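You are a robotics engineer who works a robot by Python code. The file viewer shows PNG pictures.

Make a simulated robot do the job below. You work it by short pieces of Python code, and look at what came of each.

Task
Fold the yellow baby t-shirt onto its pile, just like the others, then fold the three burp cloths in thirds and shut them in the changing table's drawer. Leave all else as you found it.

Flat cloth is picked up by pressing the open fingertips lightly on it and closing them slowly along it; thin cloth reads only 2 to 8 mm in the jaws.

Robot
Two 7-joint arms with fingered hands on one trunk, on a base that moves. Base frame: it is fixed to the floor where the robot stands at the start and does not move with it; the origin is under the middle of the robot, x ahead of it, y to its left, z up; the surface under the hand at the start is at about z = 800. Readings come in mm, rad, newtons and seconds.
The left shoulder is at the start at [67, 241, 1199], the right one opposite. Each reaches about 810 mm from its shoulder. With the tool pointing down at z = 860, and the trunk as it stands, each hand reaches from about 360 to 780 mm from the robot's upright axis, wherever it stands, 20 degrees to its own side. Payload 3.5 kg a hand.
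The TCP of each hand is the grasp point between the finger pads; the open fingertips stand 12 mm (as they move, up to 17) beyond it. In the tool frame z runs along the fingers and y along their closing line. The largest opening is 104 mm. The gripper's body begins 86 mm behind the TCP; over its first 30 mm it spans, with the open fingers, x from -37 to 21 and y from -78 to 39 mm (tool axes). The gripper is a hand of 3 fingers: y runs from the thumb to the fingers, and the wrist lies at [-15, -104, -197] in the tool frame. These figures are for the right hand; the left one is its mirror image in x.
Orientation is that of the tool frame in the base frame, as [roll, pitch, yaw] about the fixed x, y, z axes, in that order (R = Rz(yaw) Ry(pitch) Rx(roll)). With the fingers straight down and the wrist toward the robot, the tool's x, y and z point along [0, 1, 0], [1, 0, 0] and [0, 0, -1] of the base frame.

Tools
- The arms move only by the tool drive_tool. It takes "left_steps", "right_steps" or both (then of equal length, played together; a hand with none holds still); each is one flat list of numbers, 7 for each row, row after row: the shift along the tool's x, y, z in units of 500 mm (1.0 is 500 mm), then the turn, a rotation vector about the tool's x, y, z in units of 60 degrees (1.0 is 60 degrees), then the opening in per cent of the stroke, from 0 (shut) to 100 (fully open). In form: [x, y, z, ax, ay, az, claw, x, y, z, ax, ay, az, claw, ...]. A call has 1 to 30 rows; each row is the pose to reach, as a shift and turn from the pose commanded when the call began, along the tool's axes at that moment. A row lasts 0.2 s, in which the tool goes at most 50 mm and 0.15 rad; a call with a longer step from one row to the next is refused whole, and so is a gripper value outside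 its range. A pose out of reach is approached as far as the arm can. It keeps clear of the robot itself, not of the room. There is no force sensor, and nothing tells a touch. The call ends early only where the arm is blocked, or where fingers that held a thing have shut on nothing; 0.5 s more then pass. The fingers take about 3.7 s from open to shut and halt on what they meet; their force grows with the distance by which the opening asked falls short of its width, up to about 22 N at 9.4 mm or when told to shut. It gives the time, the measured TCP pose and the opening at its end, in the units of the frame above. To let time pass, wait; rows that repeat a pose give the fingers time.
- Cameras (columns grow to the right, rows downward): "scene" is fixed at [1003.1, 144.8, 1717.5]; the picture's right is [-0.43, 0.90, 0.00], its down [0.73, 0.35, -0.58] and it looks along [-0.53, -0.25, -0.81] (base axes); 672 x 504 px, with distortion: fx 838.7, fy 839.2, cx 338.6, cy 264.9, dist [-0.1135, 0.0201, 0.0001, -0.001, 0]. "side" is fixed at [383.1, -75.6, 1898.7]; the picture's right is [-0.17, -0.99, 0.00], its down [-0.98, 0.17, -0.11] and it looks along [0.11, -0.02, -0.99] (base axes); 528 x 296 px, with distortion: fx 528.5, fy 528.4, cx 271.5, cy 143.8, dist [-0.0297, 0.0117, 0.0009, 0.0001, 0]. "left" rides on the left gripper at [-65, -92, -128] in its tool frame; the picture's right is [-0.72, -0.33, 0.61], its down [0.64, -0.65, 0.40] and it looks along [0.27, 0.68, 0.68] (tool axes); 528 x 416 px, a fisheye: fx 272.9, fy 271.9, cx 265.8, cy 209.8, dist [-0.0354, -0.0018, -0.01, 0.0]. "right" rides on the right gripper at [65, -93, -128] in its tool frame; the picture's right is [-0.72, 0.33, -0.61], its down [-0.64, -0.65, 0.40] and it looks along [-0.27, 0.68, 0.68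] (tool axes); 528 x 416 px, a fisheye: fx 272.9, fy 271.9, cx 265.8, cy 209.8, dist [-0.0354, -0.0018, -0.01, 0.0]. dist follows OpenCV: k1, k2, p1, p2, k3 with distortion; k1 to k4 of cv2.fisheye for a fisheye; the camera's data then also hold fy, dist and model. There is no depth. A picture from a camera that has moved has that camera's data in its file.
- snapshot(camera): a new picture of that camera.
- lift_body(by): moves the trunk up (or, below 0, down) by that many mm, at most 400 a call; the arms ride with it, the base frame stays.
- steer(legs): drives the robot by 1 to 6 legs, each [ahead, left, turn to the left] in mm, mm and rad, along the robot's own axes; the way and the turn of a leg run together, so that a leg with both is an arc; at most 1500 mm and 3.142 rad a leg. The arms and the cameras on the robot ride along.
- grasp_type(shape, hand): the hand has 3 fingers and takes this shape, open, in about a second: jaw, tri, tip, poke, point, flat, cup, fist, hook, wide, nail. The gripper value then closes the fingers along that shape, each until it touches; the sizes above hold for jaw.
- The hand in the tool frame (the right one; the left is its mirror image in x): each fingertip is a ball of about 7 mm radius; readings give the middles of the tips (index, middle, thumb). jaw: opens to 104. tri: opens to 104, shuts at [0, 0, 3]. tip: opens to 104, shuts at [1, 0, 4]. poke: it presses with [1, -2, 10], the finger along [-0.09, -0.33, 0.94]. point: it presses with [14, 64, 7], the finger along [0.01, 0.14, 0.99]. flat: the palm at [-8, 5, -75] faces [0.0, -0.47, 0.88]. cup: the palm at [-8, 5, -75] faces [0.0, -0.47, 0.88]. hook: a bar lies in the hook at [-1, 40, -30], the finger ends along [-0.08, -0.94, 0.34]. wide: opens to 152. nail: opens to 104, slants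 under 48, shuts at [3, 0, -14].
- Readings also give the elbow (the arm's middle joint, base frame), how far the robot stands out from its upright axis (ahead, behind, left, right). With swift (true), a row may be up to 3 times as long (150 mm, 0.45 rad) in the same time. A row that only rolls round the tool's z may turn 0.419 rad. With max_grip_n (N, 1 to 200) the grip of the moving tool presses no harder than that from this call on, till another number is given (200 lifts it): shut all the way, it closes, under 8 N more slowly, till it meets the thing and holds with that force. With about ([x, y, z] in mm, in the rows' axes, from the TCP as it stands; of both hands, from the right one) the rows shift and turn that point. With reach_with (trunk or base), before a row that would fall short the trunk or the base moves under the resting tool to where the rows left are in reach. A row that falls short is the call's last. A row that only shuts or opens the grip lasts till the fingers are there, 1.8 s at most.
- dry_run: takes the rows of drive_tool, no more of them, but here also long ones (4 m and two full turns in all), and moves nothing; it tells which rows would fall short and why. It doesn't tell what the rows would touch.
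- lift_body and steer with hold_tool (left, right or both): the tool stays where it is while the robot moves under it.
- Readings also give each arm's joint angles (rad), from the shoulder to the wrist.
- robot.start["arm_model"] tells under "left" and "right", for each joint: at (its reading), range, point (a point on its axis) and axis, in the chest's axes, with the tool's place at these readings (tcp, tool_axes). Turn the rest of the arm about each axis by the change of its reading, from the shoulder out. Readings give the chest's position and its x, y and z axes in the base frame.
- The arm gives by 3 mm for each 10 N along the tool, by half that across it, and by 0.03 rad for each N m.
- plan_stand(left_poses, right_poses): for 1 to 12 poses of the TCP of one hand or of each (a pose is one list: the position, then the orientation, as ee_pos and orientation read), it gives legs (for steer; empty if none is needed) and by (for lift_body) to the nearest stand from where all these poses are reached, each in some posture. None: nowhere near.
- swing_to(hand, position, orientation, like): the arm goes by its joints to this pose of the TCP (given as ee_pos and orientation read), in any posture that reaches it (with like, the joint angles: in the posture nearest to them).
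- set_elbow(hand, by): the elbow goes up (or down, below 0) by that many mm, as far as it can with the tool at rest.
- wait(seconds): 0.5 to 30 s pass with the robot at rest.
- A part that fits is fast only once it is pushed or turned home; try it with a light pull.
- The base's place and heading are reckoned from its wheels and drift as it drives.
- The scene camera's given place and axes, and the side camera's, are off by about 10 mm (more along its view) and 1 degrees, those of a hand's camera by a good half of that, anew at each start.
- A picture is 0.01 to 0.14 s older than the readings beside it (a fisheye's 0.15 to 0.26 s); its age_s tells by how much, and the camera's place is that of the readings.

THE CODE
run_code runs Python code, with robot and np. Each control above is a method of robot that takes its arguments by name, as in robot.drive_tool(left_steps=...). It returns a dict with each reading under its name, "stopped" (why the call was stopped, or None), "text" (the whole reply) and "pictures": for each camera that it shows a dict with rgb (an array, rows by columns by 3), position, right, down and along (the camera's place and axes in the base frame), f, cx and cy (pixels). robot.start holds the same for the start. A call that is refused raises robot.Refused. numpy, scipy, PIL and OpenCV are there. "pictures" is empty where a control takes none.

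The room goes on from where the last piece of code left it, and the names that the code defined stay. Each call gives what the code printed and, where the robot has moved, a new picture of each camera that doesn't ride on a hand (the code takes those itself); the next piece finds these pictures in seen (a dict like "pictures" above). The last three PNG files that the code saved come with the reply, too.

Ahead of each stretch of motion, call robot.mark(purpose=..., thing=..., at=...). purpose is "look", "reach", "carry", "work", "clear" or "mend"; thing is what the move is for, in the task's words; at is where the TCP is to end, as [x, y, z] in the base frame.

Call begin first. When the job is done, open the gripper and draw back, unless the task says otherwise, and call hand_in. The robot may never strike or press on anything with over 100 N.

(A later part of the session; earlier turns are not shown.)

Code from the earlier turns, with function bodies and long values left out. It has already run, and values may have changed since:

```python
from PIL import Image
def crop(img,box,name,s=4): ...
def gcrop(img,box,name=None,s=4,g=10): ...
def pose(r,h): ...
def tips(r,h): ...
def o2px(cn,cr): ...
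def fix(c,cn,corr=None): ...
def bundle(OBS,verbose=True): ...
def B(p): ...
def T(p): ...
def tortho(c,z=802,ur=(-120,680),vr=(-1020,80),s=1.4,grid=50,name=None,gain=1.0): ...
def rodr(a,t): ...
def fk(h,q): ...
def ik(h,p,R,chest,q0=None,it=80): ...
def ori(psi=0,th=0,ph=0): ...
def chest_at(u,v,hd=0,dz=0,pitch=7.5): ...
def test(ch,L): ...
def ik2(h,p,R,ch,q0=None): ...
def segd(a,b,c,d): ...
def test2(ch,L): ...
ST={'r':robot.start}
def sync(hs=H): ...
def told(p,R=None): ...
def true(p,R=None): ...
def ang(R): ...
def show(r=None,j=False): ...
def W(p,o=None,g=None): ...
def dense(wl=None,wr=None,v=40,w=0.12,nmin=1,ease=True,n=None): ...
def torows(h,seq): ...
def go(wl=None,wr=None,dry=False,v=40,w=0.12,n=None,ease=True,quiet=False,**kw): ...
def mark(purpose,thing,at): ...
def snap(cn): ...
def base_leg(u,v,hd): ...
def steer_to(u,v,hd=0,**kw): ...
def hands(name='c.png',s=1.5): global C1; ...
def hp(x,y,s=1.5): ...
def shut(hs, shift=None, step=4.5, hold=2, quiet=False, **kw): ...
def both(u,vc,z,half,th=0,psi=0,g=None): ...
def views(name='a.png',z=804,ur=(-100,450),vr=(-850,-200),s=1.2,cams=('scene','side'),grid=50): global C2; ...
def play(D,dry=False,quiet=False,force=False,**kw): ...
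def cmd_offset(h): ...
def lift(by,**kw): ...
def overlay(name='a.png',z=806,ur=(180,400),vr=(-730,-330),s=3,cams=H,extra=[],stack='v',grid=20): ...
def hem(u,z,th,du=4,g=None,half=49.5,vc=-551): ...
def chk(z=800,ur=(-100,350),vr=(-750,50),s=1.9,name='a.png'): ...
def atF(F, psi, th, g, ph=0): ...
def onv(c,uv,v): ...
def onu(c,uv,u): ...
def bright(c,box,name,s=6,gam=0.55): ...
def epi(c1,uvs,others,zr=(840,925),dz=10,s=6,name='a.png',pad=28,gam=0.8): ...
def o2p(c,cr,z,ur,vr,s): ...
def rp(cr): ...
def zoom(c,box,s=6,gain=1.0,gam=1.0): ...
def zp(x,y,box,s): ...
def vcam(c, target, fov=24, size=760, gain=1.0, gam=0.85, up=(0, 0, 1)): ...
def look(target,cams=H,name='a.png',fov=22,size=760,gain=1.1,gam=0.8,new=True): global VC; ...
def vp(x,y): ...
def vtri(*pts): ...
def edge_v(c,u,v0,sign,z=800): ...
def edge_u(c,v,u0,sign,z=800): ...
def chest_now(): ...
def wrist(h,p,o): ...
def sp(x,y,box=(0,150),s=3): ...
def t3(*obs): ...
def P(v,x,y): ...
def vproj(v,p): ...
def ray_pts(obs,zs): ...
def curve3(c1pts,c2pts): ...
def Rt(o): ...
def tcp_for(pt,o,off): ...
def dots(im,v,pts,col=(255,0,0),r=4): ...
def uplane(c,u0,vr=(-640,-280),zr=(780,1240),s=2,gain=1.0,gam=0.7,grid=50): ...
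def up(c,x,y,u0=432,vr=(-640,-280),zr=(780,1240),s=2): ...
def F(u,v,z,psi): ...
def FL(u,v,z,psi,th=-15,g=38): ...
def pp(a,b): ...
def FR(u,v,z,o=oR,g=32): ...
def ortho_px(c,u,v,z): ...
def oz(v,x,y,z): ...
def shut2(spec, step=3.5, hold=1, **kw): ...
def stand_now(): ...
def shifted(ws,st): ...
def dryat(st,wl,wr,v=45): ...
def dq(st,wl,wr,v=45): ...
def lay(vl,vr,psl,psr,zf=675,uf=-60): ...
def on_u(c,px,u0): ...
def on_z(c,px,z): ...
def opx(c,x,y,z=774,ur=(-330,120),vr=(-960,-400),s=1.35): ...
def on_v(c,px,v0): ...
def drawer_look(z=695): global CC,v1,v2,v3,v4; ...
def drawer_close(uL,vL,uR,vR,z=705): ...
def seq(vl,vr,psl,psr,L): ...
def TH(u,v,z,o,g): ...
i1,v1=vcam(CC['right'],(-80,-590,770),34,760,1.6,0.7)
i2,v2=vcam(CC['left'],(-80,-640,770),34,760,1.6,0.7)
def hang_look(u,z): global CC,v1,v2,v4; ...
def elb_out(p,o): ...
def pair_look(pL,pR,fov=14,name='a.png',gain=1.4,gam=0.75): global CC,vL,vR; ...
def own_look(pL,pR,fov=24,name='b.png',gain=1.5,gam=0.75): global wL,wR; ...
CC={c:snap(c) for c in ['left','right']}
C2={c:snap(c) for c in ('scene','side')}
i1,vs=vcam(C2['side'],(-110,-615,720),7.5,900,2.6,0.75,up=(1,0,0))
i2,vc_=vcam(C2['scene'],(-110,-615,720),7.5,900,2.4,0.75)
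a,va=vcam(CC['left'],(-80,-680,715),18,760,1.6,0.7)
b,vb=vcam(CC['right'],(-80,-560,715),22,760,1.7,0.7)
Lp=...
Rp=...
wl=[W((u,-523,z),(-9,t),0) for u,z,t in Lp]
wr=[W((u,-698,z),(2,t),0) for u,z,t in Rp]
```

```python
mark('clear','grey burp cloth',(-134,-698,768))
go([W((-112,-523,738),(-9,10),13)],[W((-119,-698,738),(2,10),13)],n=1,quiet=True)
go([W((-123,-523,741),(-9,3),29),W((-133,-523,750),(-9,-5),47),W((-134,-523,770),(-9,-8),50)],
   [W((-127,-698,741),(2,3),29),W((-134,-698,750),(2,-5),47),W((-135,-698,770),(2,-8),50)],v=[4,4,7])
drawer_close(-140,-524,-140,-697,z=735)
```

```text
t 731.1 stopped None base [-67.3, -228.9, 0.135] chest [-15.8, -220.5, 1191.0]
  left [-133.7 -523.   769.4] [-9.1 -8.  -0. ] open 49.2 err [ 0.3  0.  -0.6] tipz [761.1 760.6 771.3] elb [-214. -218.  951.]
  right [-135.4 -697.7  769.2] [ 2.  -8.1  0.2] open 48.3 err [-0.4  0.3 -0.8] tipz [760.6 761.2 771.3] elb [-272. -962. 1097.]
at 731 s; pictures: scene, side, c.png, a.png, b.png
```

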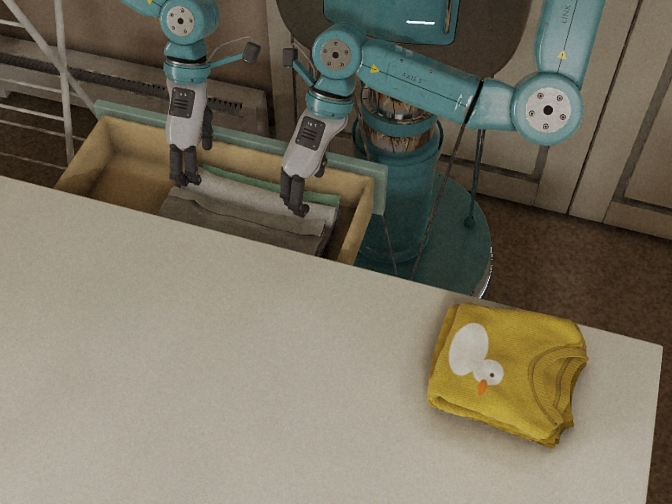

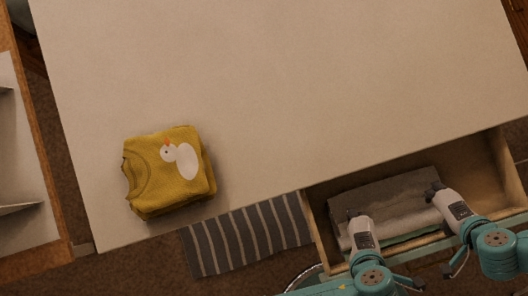

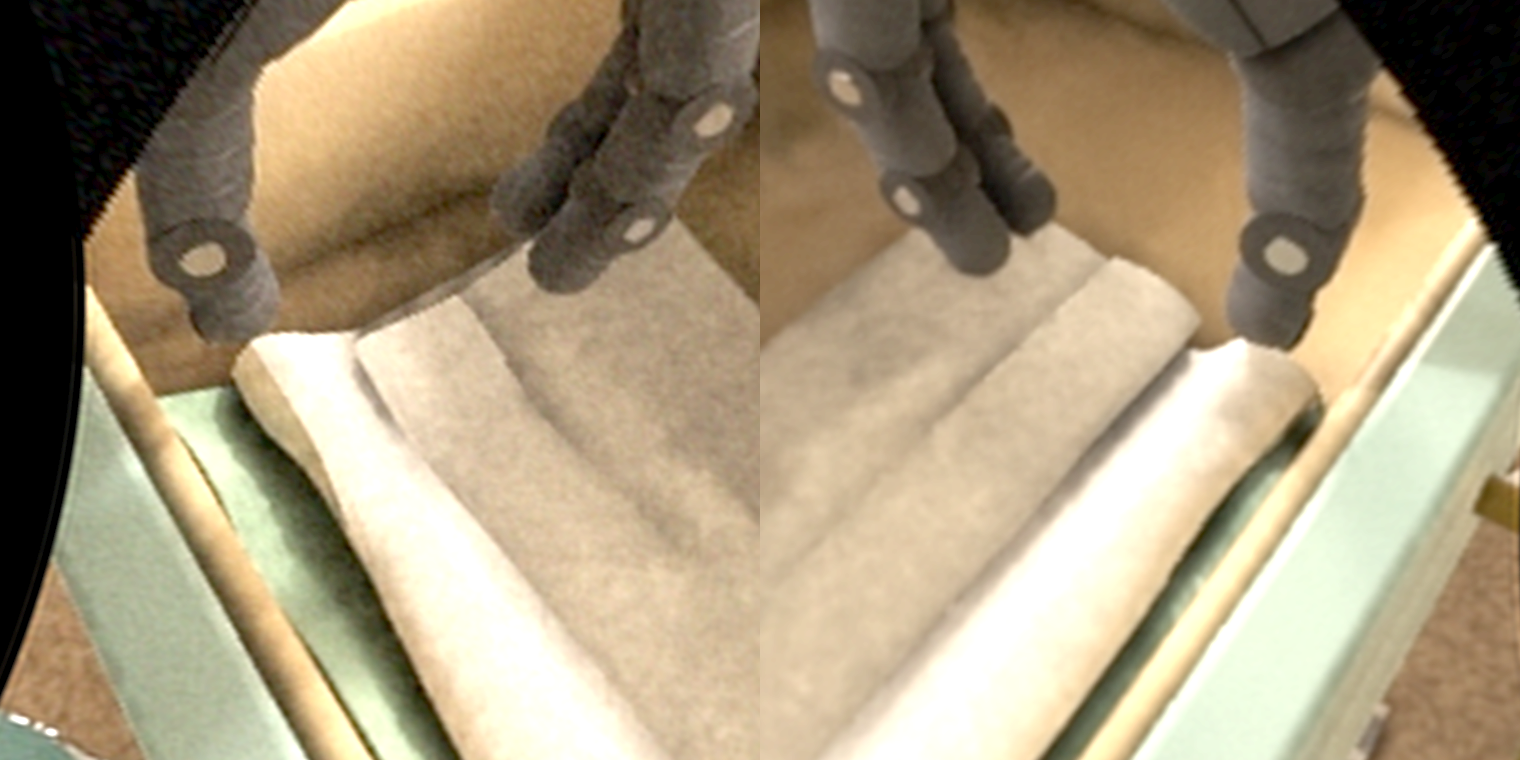

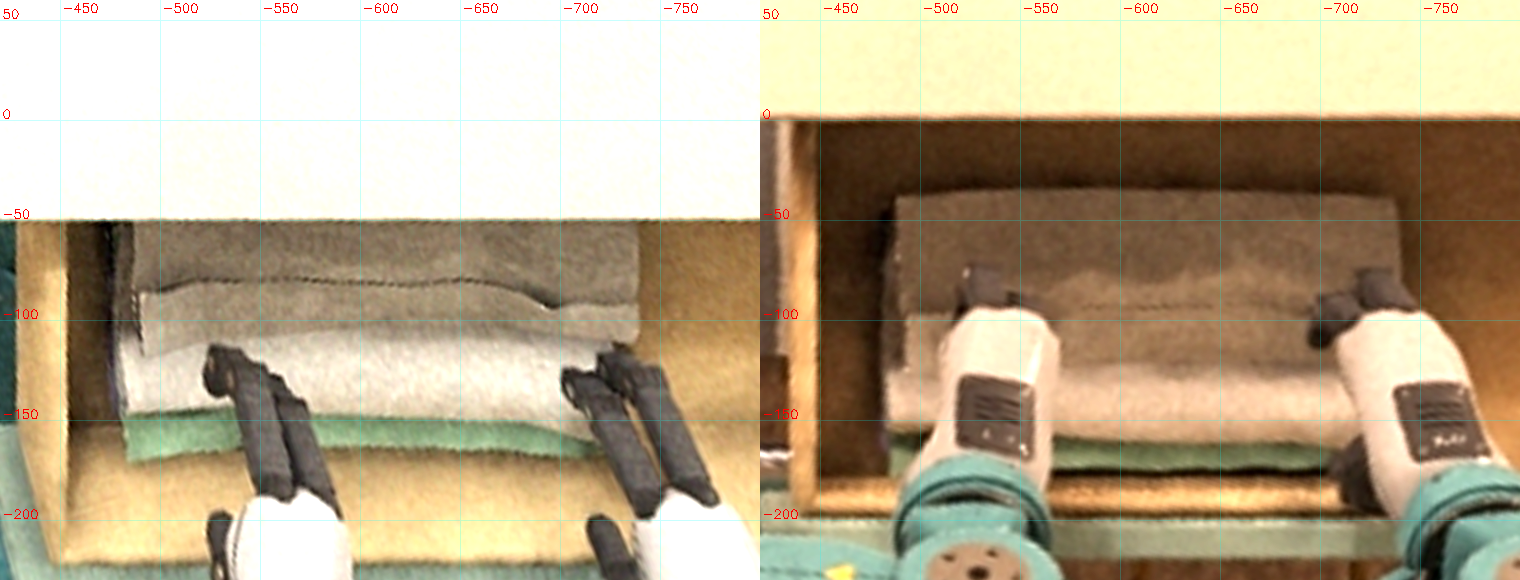

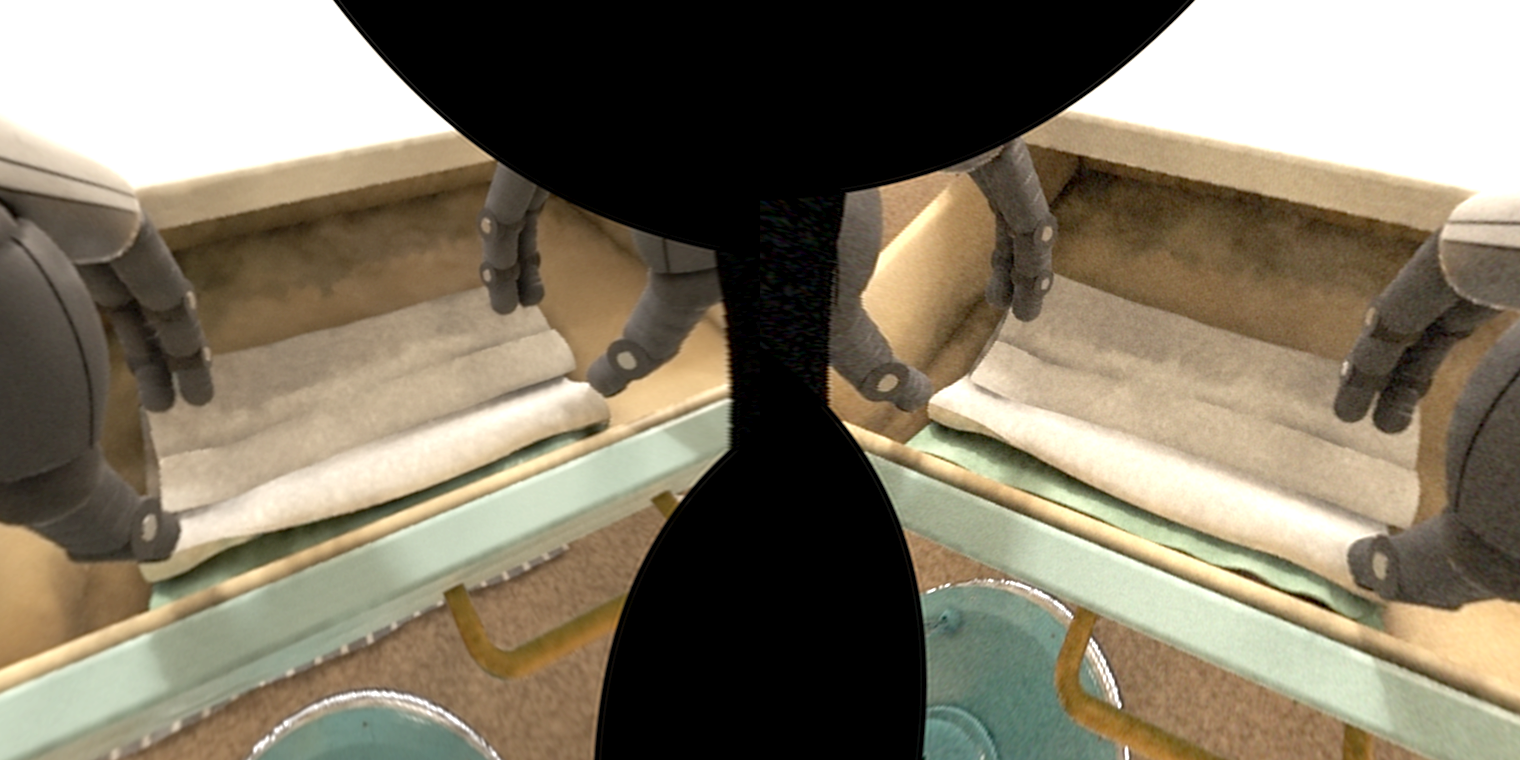

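```python
print('hem corner L',t3(P(v1,160,458),P(v2,237,342)))
print('hem corner R',t3(P(v1,553,330),P(v2,658,468)))
print('hem fold L',t3(P(v1,162,500),P(v2,212,375)))
print('hem fold R',t3(P(v1,575,365),P(v2,659,512)))
print('near fold L',t3(P(v1,141,572),P(v2,168,412)))
C2={c:CC[c] for c in ('scene','side')}
i2,vs=vcam(CC['scene'],(-110,-615,725),6.5,1000,1.7,0.8,up=(1,0,0)); Image.fromarray(i2).save('a.png')
a,va=vcam(CC['left'],(-105,-640,725),30,800,1.5,0.85); b,vb=vcam(CC['right'],(-105,-590,725),30,800,1.6,0.85)
Image.fromarray(np.hstack([a,b])).save('b.png')
```

```text
hem corner L (array([-100.3, -496.8,  710.3]), [[1.1, 0.5], [0.5, -1.1]])
hem corner R (array([ -96. , -747.6,  709.7]), [[-1.1, -0.5], [-0.5, 1.2]])
hem fold L (array([-128.7, -499.6,  717.4]), [[2.1, 0.9], [0.9, -2.1]])
hem fold R (array([-114.2, -758.9,  691.3]), [[-3.0, -1.7], [-1.7, 3.2]])
near fold L (array([-156.6, -486.7,  712.5]), [[1.9, 0.9], [0.8, -1.9]])
at 731 s; pictures: a.png, b.png
```

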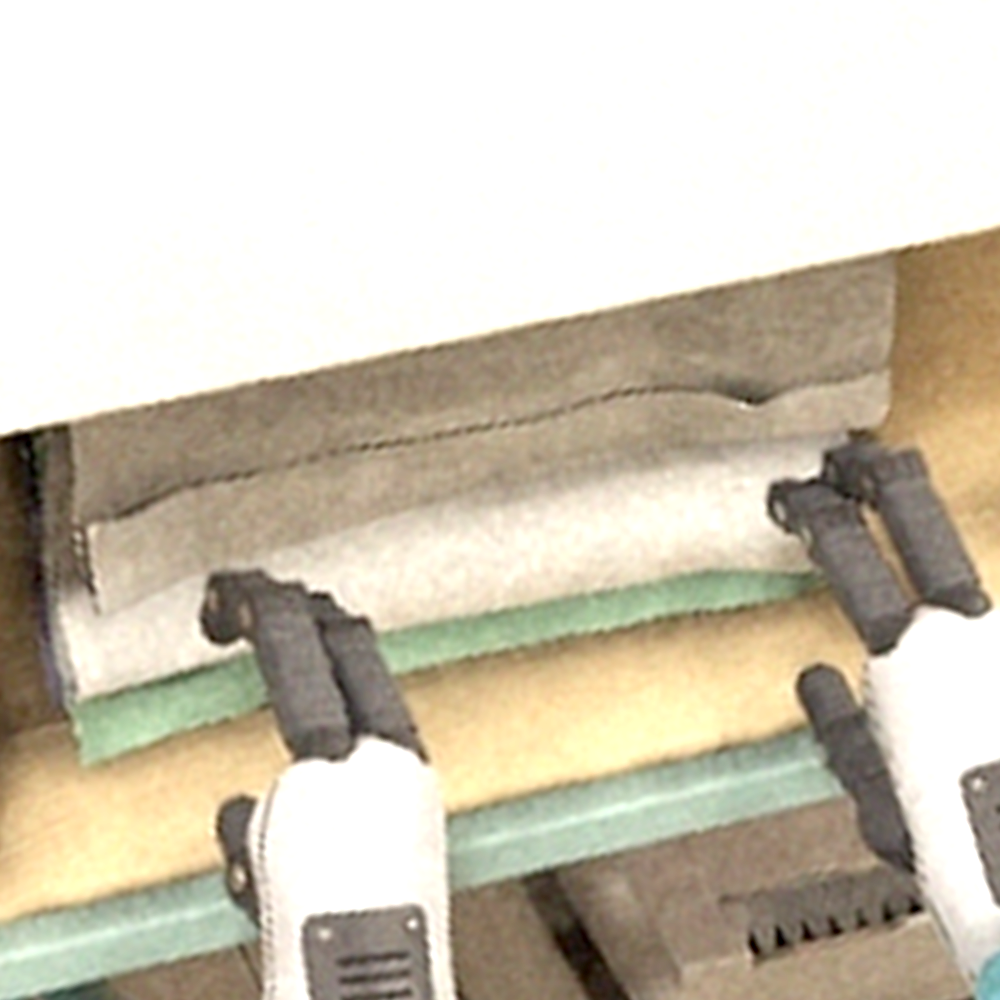

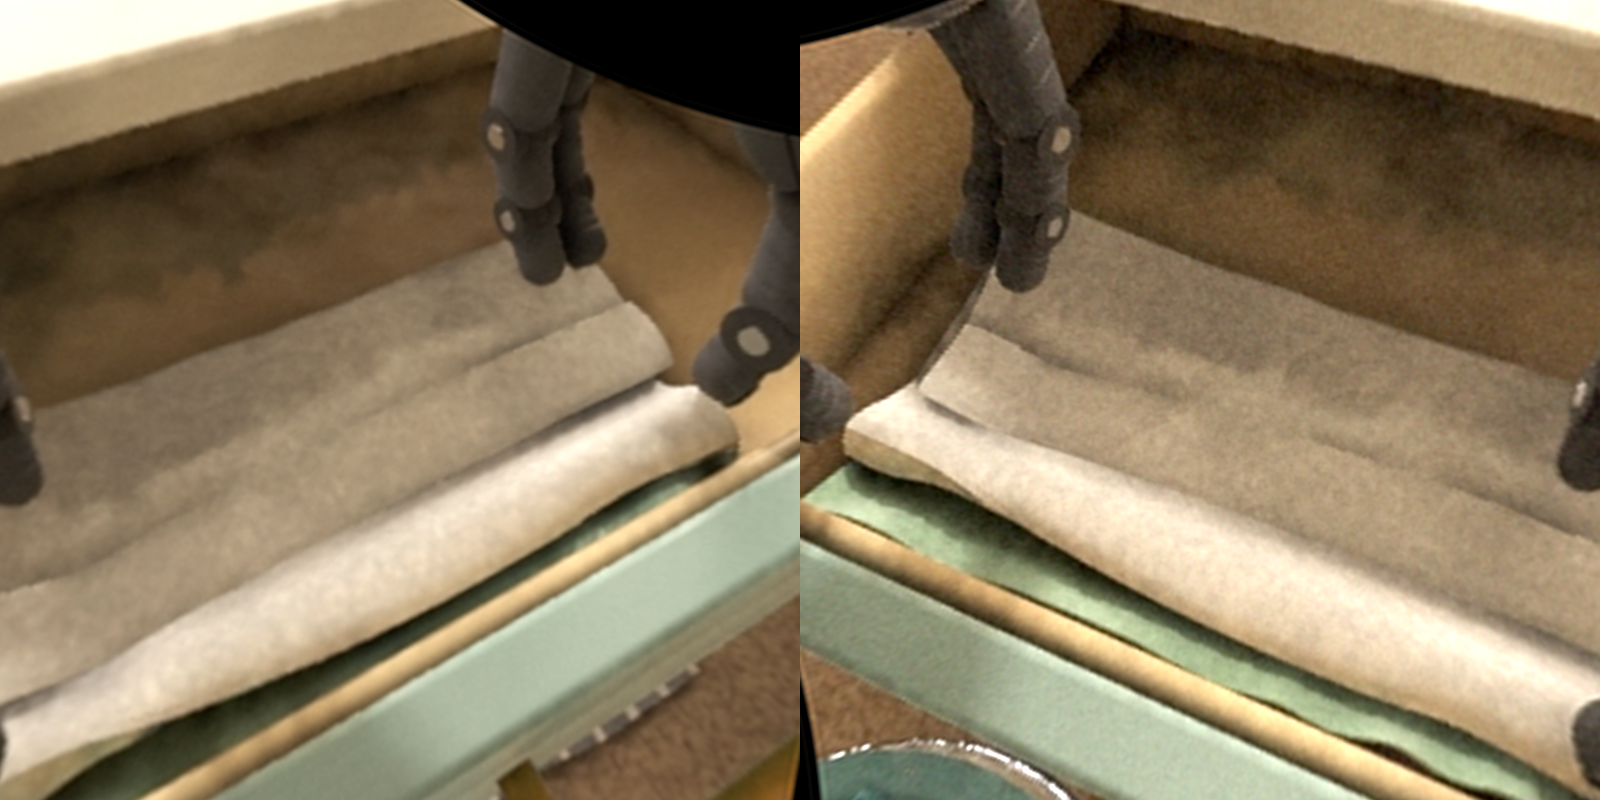

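```python
print('corner L',t3(P(va,0+0,590) if False else P(v1,160,458),P(vb,968-800,323),P(vs,95,525)))
print('corner R',t3(P(va,630,303),P(v2,658,468),P(vs,888,372)))
print('corner R2',t3(P(va,630,303),P(vs,888,372)),' L2',t3(P(vb,168,323),P(vs,95,525)))
print('bump',t3(P(va,478,366),P(vs,745,403)))
print('fold L',t3(P(vb,120,385),P(vs,100,612)),'fold R',t3(P(va,670,350),P(vs,888,420)))
print('nose L',t3(P(vb,47,430),P(vs,75,700)))
# hem edge: intersect scene rays with the hand-camera edge
for x,y in [(200,487),(350,447),(500,425),(650,390)]:
    print([np.round(on_z(*P(vs,x,y),z),0) for z in (706,712,718)])
im=np.hstack([tortho(CC[c],z=712,ur=(-190,-20),vr=(-770,-460),s=2.5,grid=25,gain=1.7) for c in ('scene','side')])
im2=np.hstack([tortho(CC[c],z=712,ur=(-190,-20),vr=(-770,-460),s=2.5,grid=25,gain=1.5) for c in ('left','right')])
Image.fromarray(np.vstack([im,im2])).save('a.png')
```

```text
corner L (array([ -99.2, -496.3,  709.8]), [[0.4, 0.1], [0.3, -0.4], [0.1, -0.0]])
corner R (array([-100.1, -743.3,  716.5]), [[-1.0, -1.3], [-1.0, 1.3], [0.2, 0.3]])
corner R2 (array([-101. , -743.9,  715.2]), [[0.2, -0.4], [0.2, 0.2]])  L2 (array([ -99.4, -496.4,  709.5]), [[0.2, 0.0], [0.1, -0.0]])
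bump (array([ -97.1, -686. ,  716.1]), [[4.7, -9.2], [5.6, 3.4]])
fold L (array([-129.1, -496.2,  710.8]), [[-0.2, -0.1], [-0.1, 0.1]]) fold R (array([-123.2, -747.5,  708.7]), [[0.6, -0.9], [0.5, 0.6]])
nose L (array([-154.7, -486.4,  715. ]), [[-1.0, -0.2], [-0.6, 0.4]])
[array([ -96., -529.,  706.]), array([ -92., -528.,  712.]), array([ -88., -526.,  718.])]
[array([ -94., -575.,  706.]), array([ -89., -573.,  712.]), array([ -85., -571.,  718.])]
[array([ -97., -622.,  706.]), array([ -93., -620.,  712.]), array([ -88., -618.,  718.])]
[array([ -96., -670.,  706.]), array([ -92., -668.,  712.]), array([ -87., -665.,  718.])]
at 731 s; pictures: a.png
```

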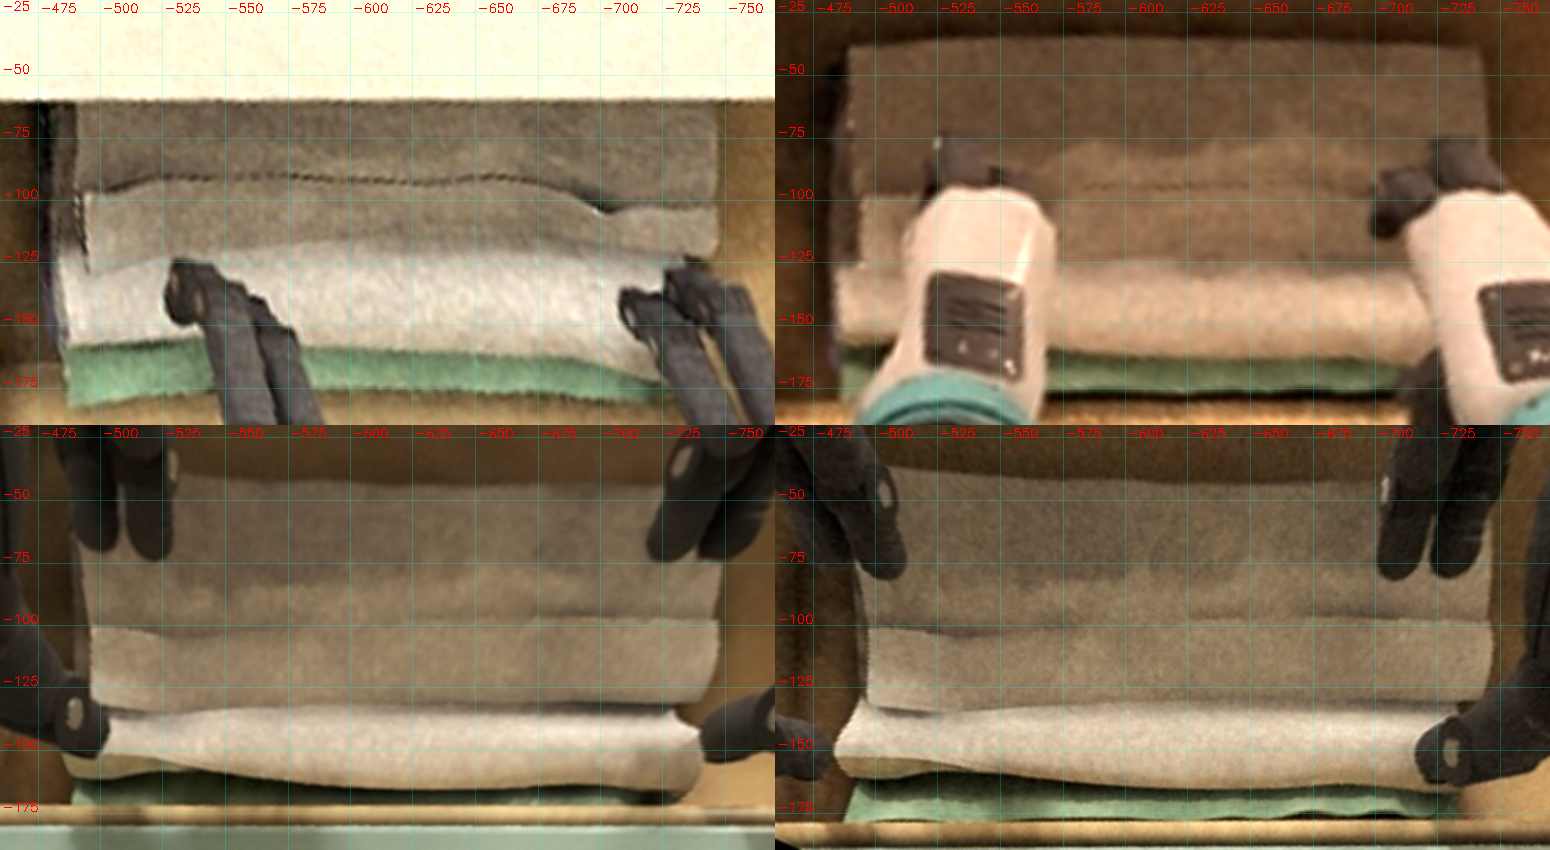

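```python
def FI(u,v,z,o,g): return W(tcp_for((u,v,z),o,(-2.5,7+0.5*g,3.5)),o,g)
oR=(2,-22)
wr=[FI(-84,-712,738,(2,-17),34),FI(-84,-714,714,oR,24),FI(-106,-714,713.5,oR,22),FI(-124,-712,717.5,(2,-25),20),FI(-133,-706,721,(2,-26),20)]
wr2=[FI(-127,-670,718,(2,-26),20),FI(-127,-512,718,(2,-26),20)]
print([np.round(w[0]) for w in wr]); print([elb_out(w[0],w[1]) for w in wr+wr2])
print(dq(stand_now(),None,wr))
wl2=[W((-125,-470,815),(-9,-4),50),W((-90,-320,890),(-9,10),60)]
print(dq(stand_now(),[W((-134,-523,770),(-9,-8),50)]*5+wl2,wr+wr2))
```

```text
[array([-106., -710.,  748.]), array([-100., -712.,  724.]), array([-121., -712.,  723.]), array([-138., -710.,  728.]), array([-147., -704.,  732.])]
[array([-271., -953., 1075.]), array([-259., -942., 1064.]), array([-270., -948., 1064.]), array([-271., -949., 1066.]), array([-271., -948., 1065.]), array([-250., -926., 1047.]), array([-191., -799.,  992.])]
OK
l rows 13-13/13 joint 4 at its end (1 is at  24.0mm 0.035rad
at 731 s; pictures: scene, side
```

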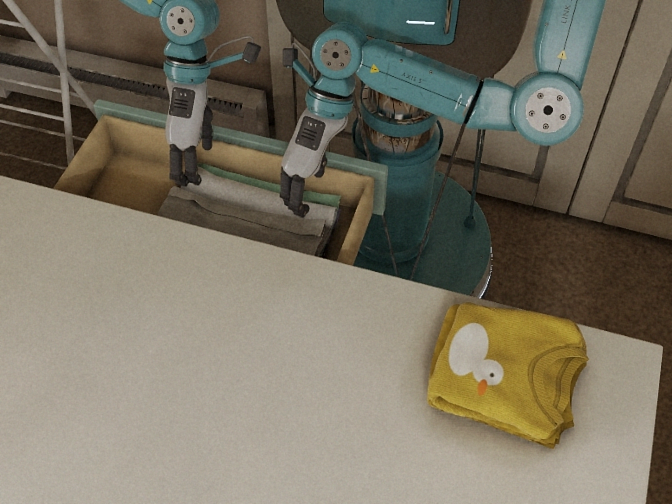

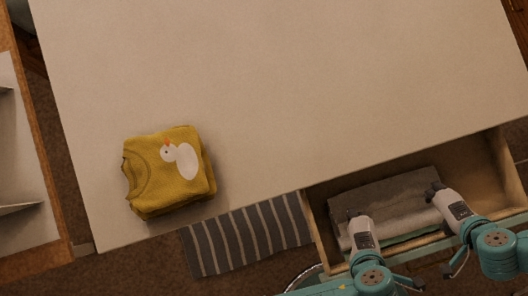

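```python
mark('mend','grey burp cloth',wr[-1][0])
go(None,wr[:3],v=[10,7,5])
def hem_look(v=-700,fov=16):
    global CC,va,vb,vs
    CC={c:snap(c) for c in ['left','right','scene','side']}
    a,va=vcam(CC['left'],(-120,v,718),fov,760,1.5,0.85); b,vb=vcam(CC['right'],(-120,v,718),fov+8,760,1.6,0.85)
    Image.fromarray(np.hstack([a,b])).save('b.png')
    im=np.hstack([tortho(CC[c],z=712,ur=(-200,-20),vr=(-770,-460),s=2.5,grid=25,gain=1.7) for c in ('scene','side')])
    Image.fromarray(im).save('a.png')
hem_look()
```

```text
t 734.0 stopped None base [-67.3, -228.9, 0.135] chest [-15.9, -220.5, 1191.4]
  left [-133.7 -523.   769.5] [-9.  -7.9  0. ] open 49.2 err [ 0.3  0.  -0.5] tipz [761.3 760.8 771.3] elb [-215. -217.  951.]
  right [-121.2 -711.9  723.3] [  2.1 -21.8   0.2] open 22.1 err [ 0.2  0.2 -0.2] tipz [713.4 713.4 728.1] elb [-242. -944. 1093.]
at 734 s; pictures: scene, side, b.png, a.png
```

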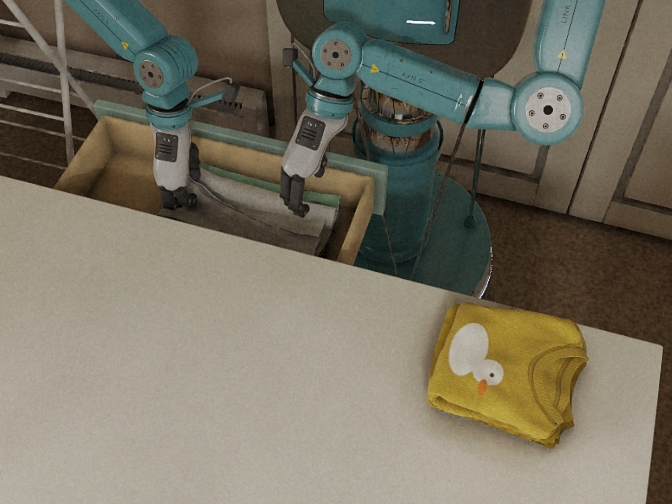

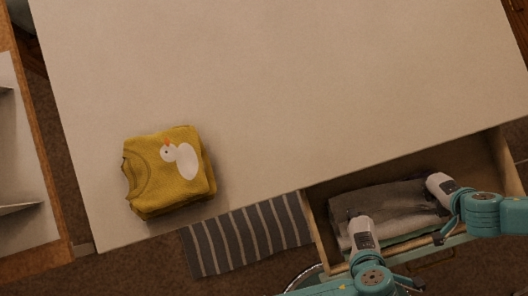

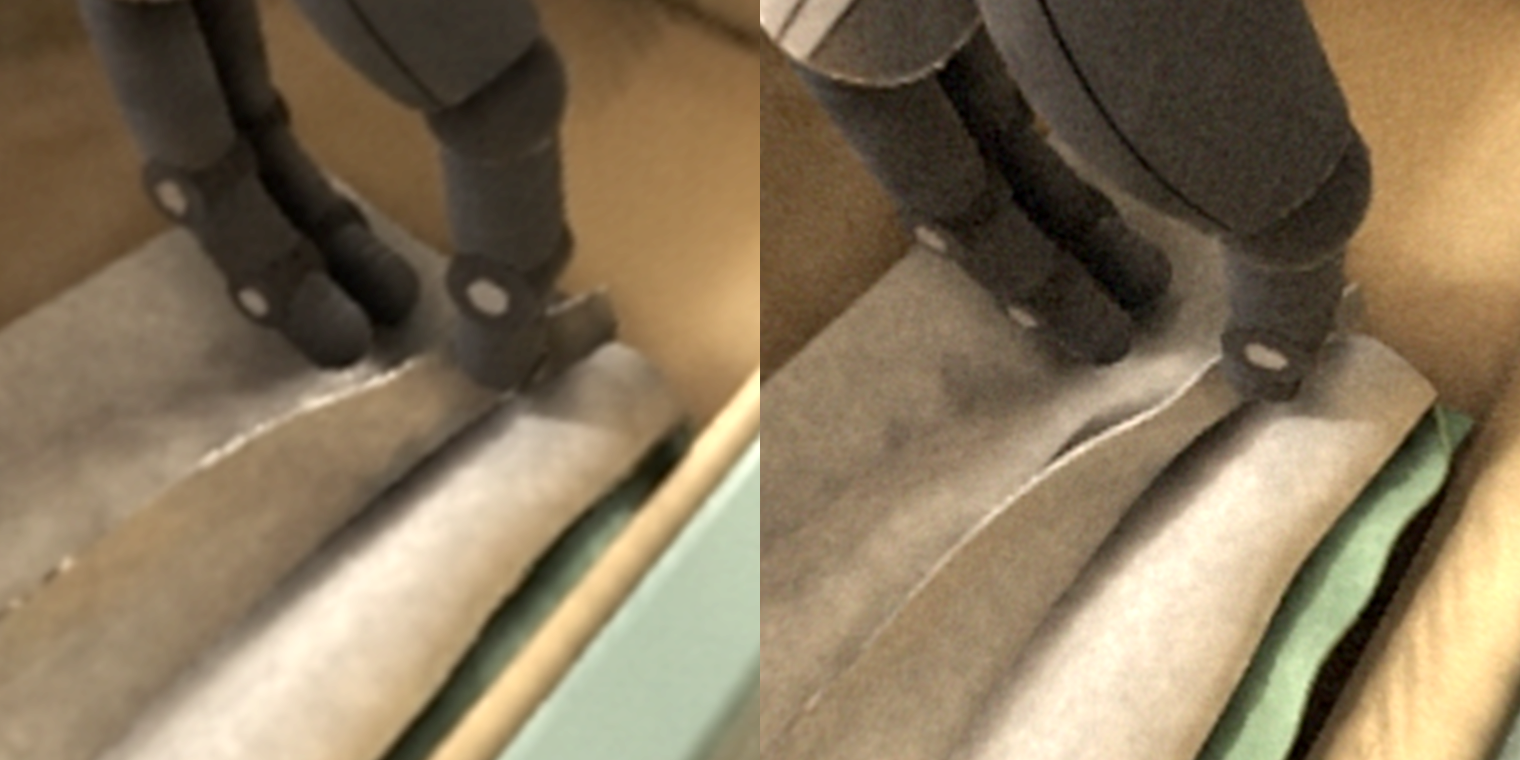

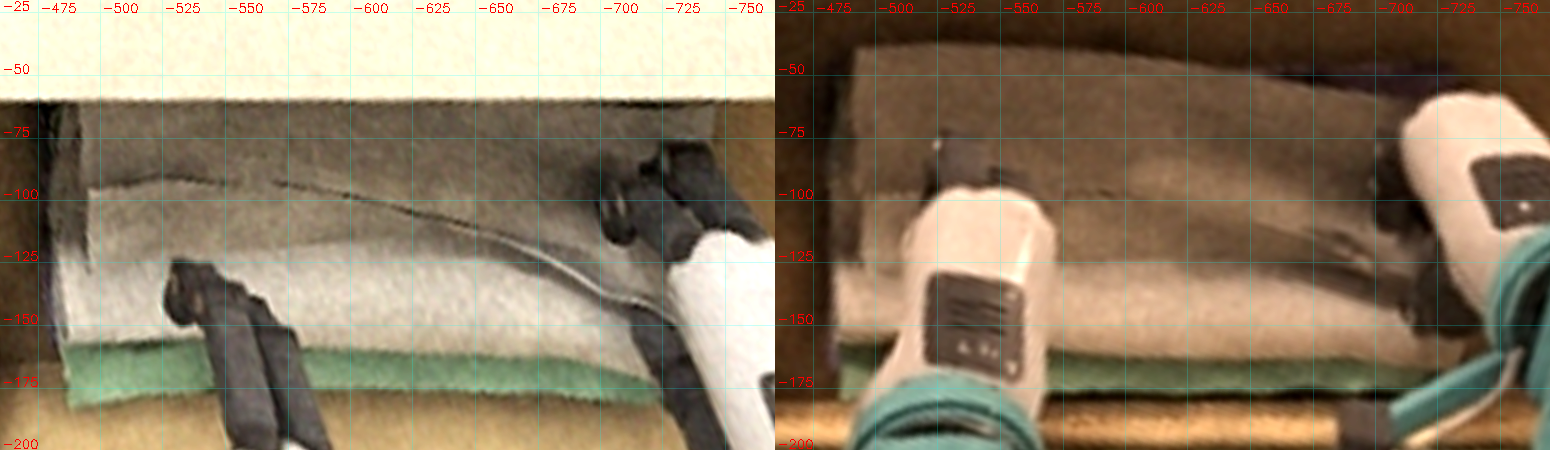

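```python
wr=[FI(-106,-714,723,oR,22),FI(-126,-708,726,(2,-24),20),FI(-137,-700,728,(2,-26),20)]
mark('mend','grey burp cloth',wr[-1][0])
go(None,wr,v=[5,6,6])
hem_look(-690,18)
```

```text
t 736.1 stopped None base [-67.3, -228.9, 0.135] chest [-15.9, -220.5, 1191.4]
  left [-133.7 -523.   769.5] [-9.  -7.9  0. ] open 49.2 err [ 0.3  0.  -0.5] tipz [761.3 760.8 771.3] elb [-215. -217.  951.]
  right [-151.1 -697.8  738.3] [  1.9 -25.9   0. ] open 20.7 err [-0.3  0.2 -0.3] tipz [726.6 727.  743.7] elb [-242. -944. 1095.]
at 736 s; pictures: scene, side, b.png, a.png
```

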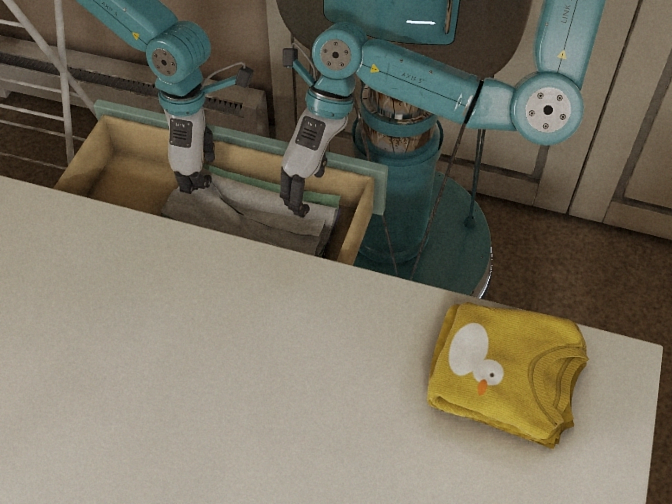

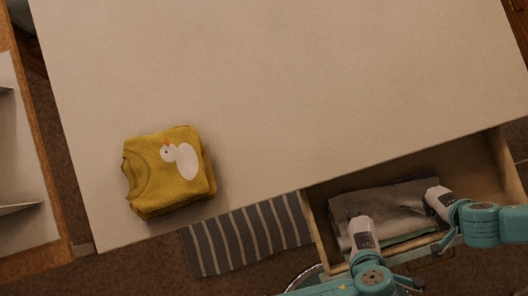

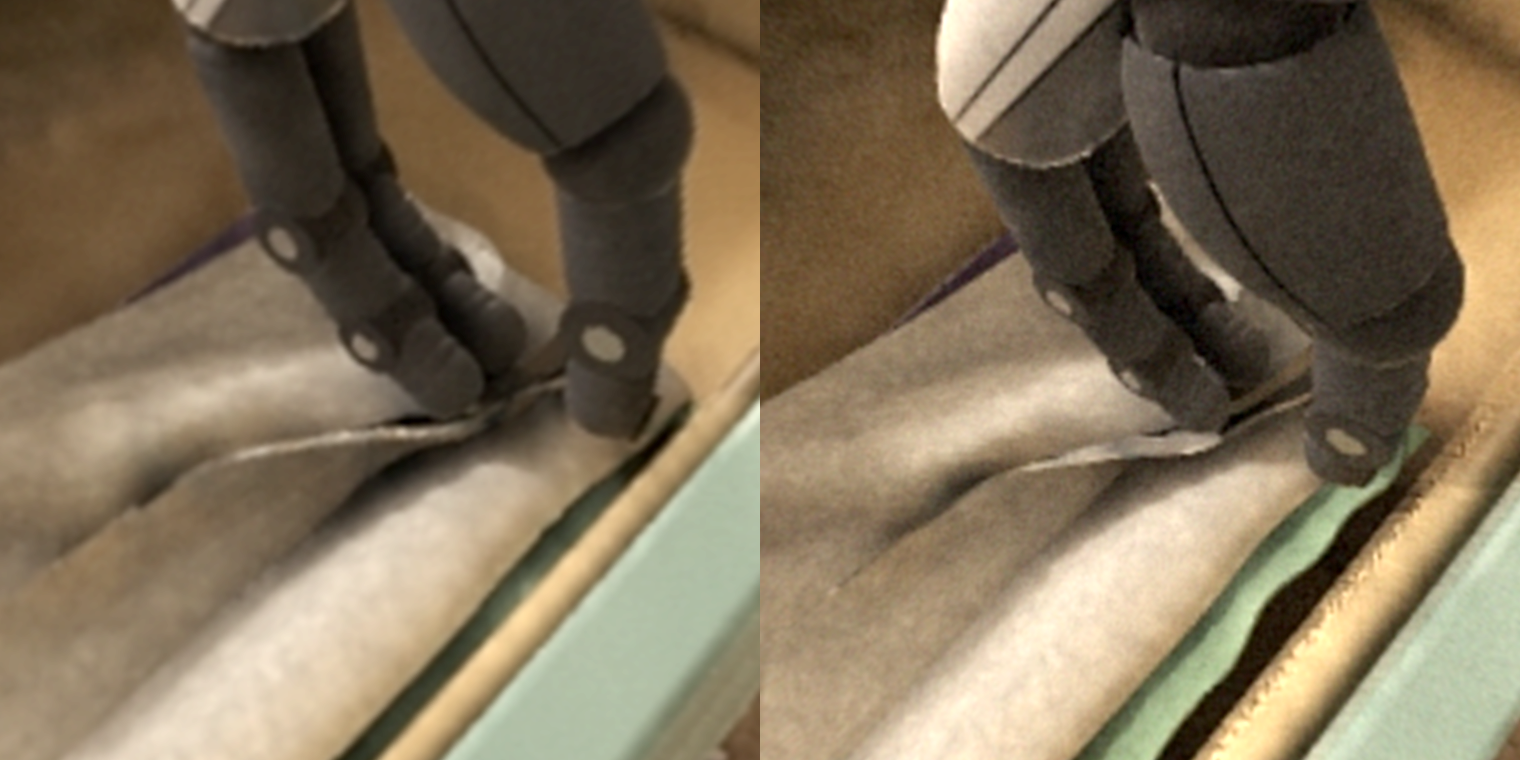

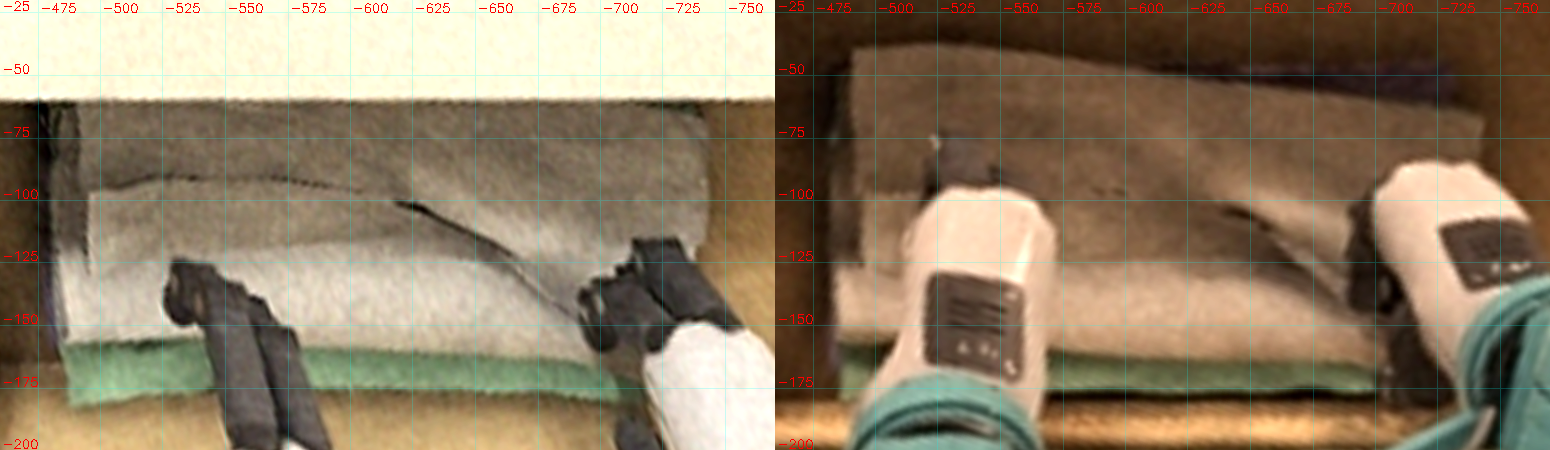

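```python
o=(2,3)
wr=[W((-148,-700,760),(2,-20),20),W((-100,-708,756),(2,-4),14),W((-86,-710,738),o,13),W((-86,-710,722),o,13)]
wr2=[W((-59,-712,721.5),(2,6),13)]
print(dq(stand_now(),None,wr+wr2))
mark('mend','grey burp cloth',wr2[-1][0])
go(None,wr,v=[8,16,10,5])
hem_look(-690,20)
```

```text
OK
t 739.0 stopped None base [-67.3, -228.9, 0.135] chest [-15.8, -220.5, 1191.3]
  left [-133.7 -523.1  769.5] [-9.  -7.9  0. ] open 49.2 err [ 0.3 -0.1 -0.5] tipz [761.3 760.8 771.3] elb [-215. -217.  951.]
  right [ -85.7 -710.3  721.2] [1.9 2.9 0.1] open 11.5 err [ 0.3 -0.3 -0.8] tipz [718.9 718.6 717.2] elb [-268. -950. 1071.]
at 739 s; pictures: scene, side, b.png, a.png
```

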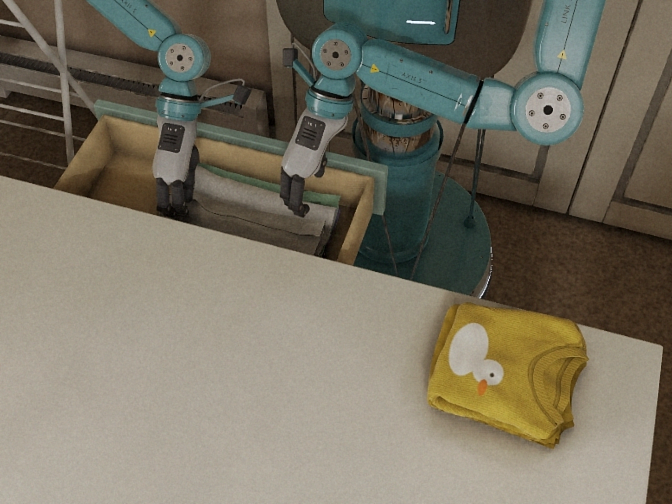

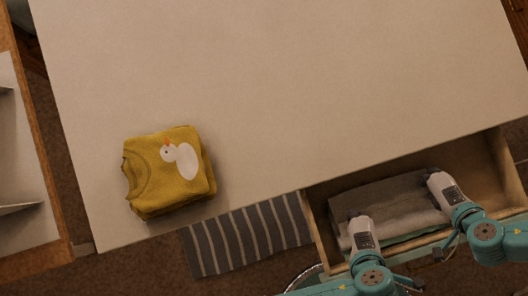

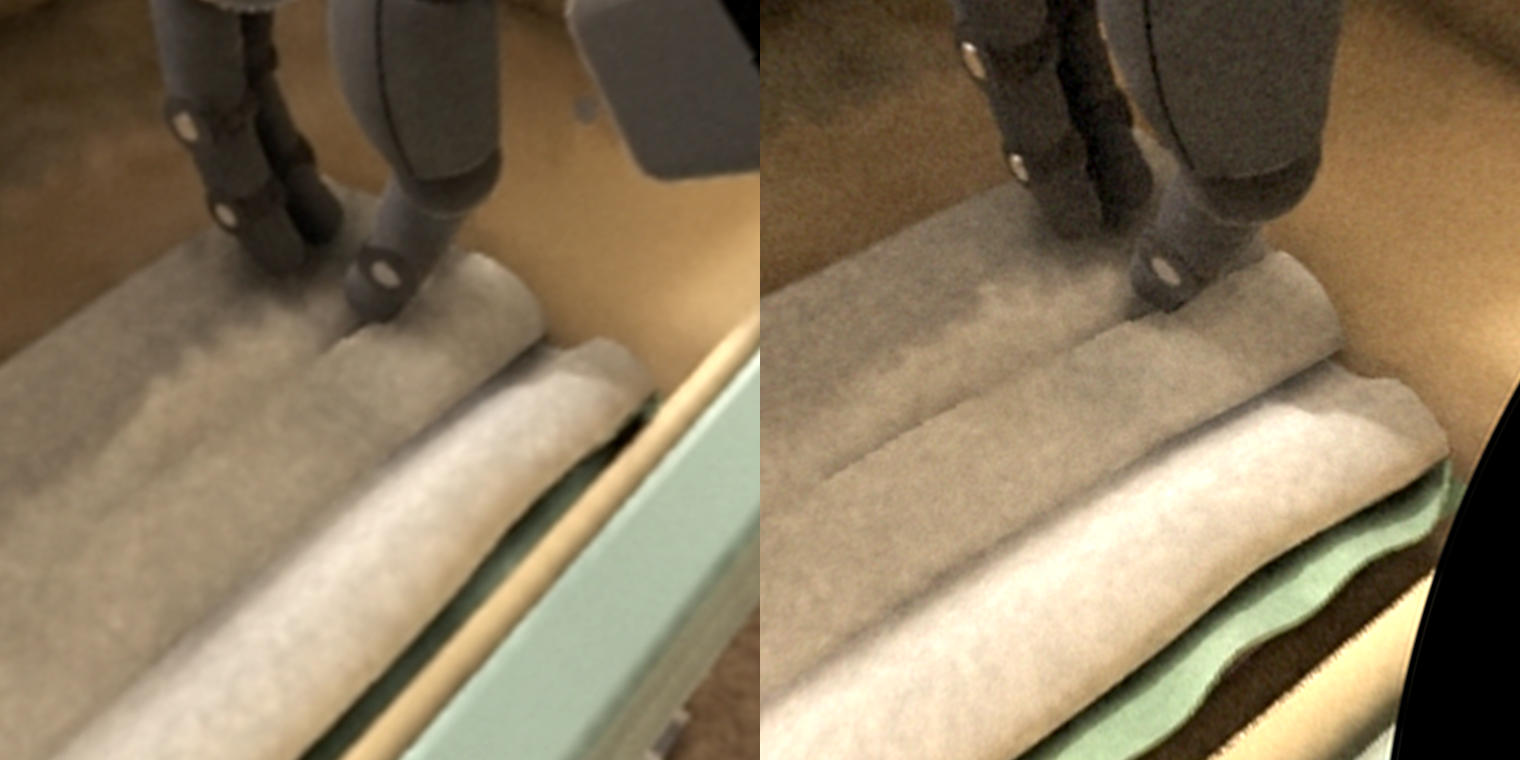

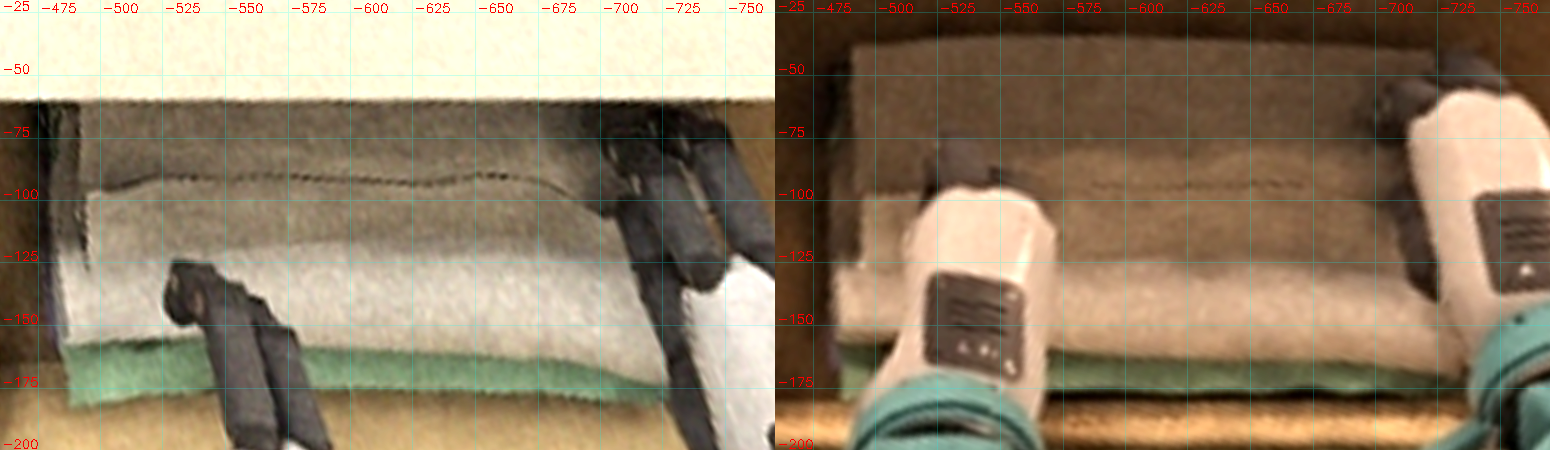

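```python
print(np.round(T(true(tips(ST['r'],'right'))),1))
a,va=vcam(CC['left'],(-92,-710,714),9,760,1.8,0.9); b,vb=vcam(CC['right'],(-92,-710,714),12,760,1.9,0.9)
Image.fromarray(np.hstack([a,b])).save('b.png')
i2,vs=vcam(CC['scene'],(-100,-690,715),2.8,800,2.0,0.9,up=(1,0,0)); Image.fromarray(i2).save('a.png')
```

```text
[[ -72.5 -704.1  718.9]
 [ -70.8 -721.4  718.6]
 [-100.6 -711.5  717.2]]
at 739 s; pictures: b.png, a.png
```

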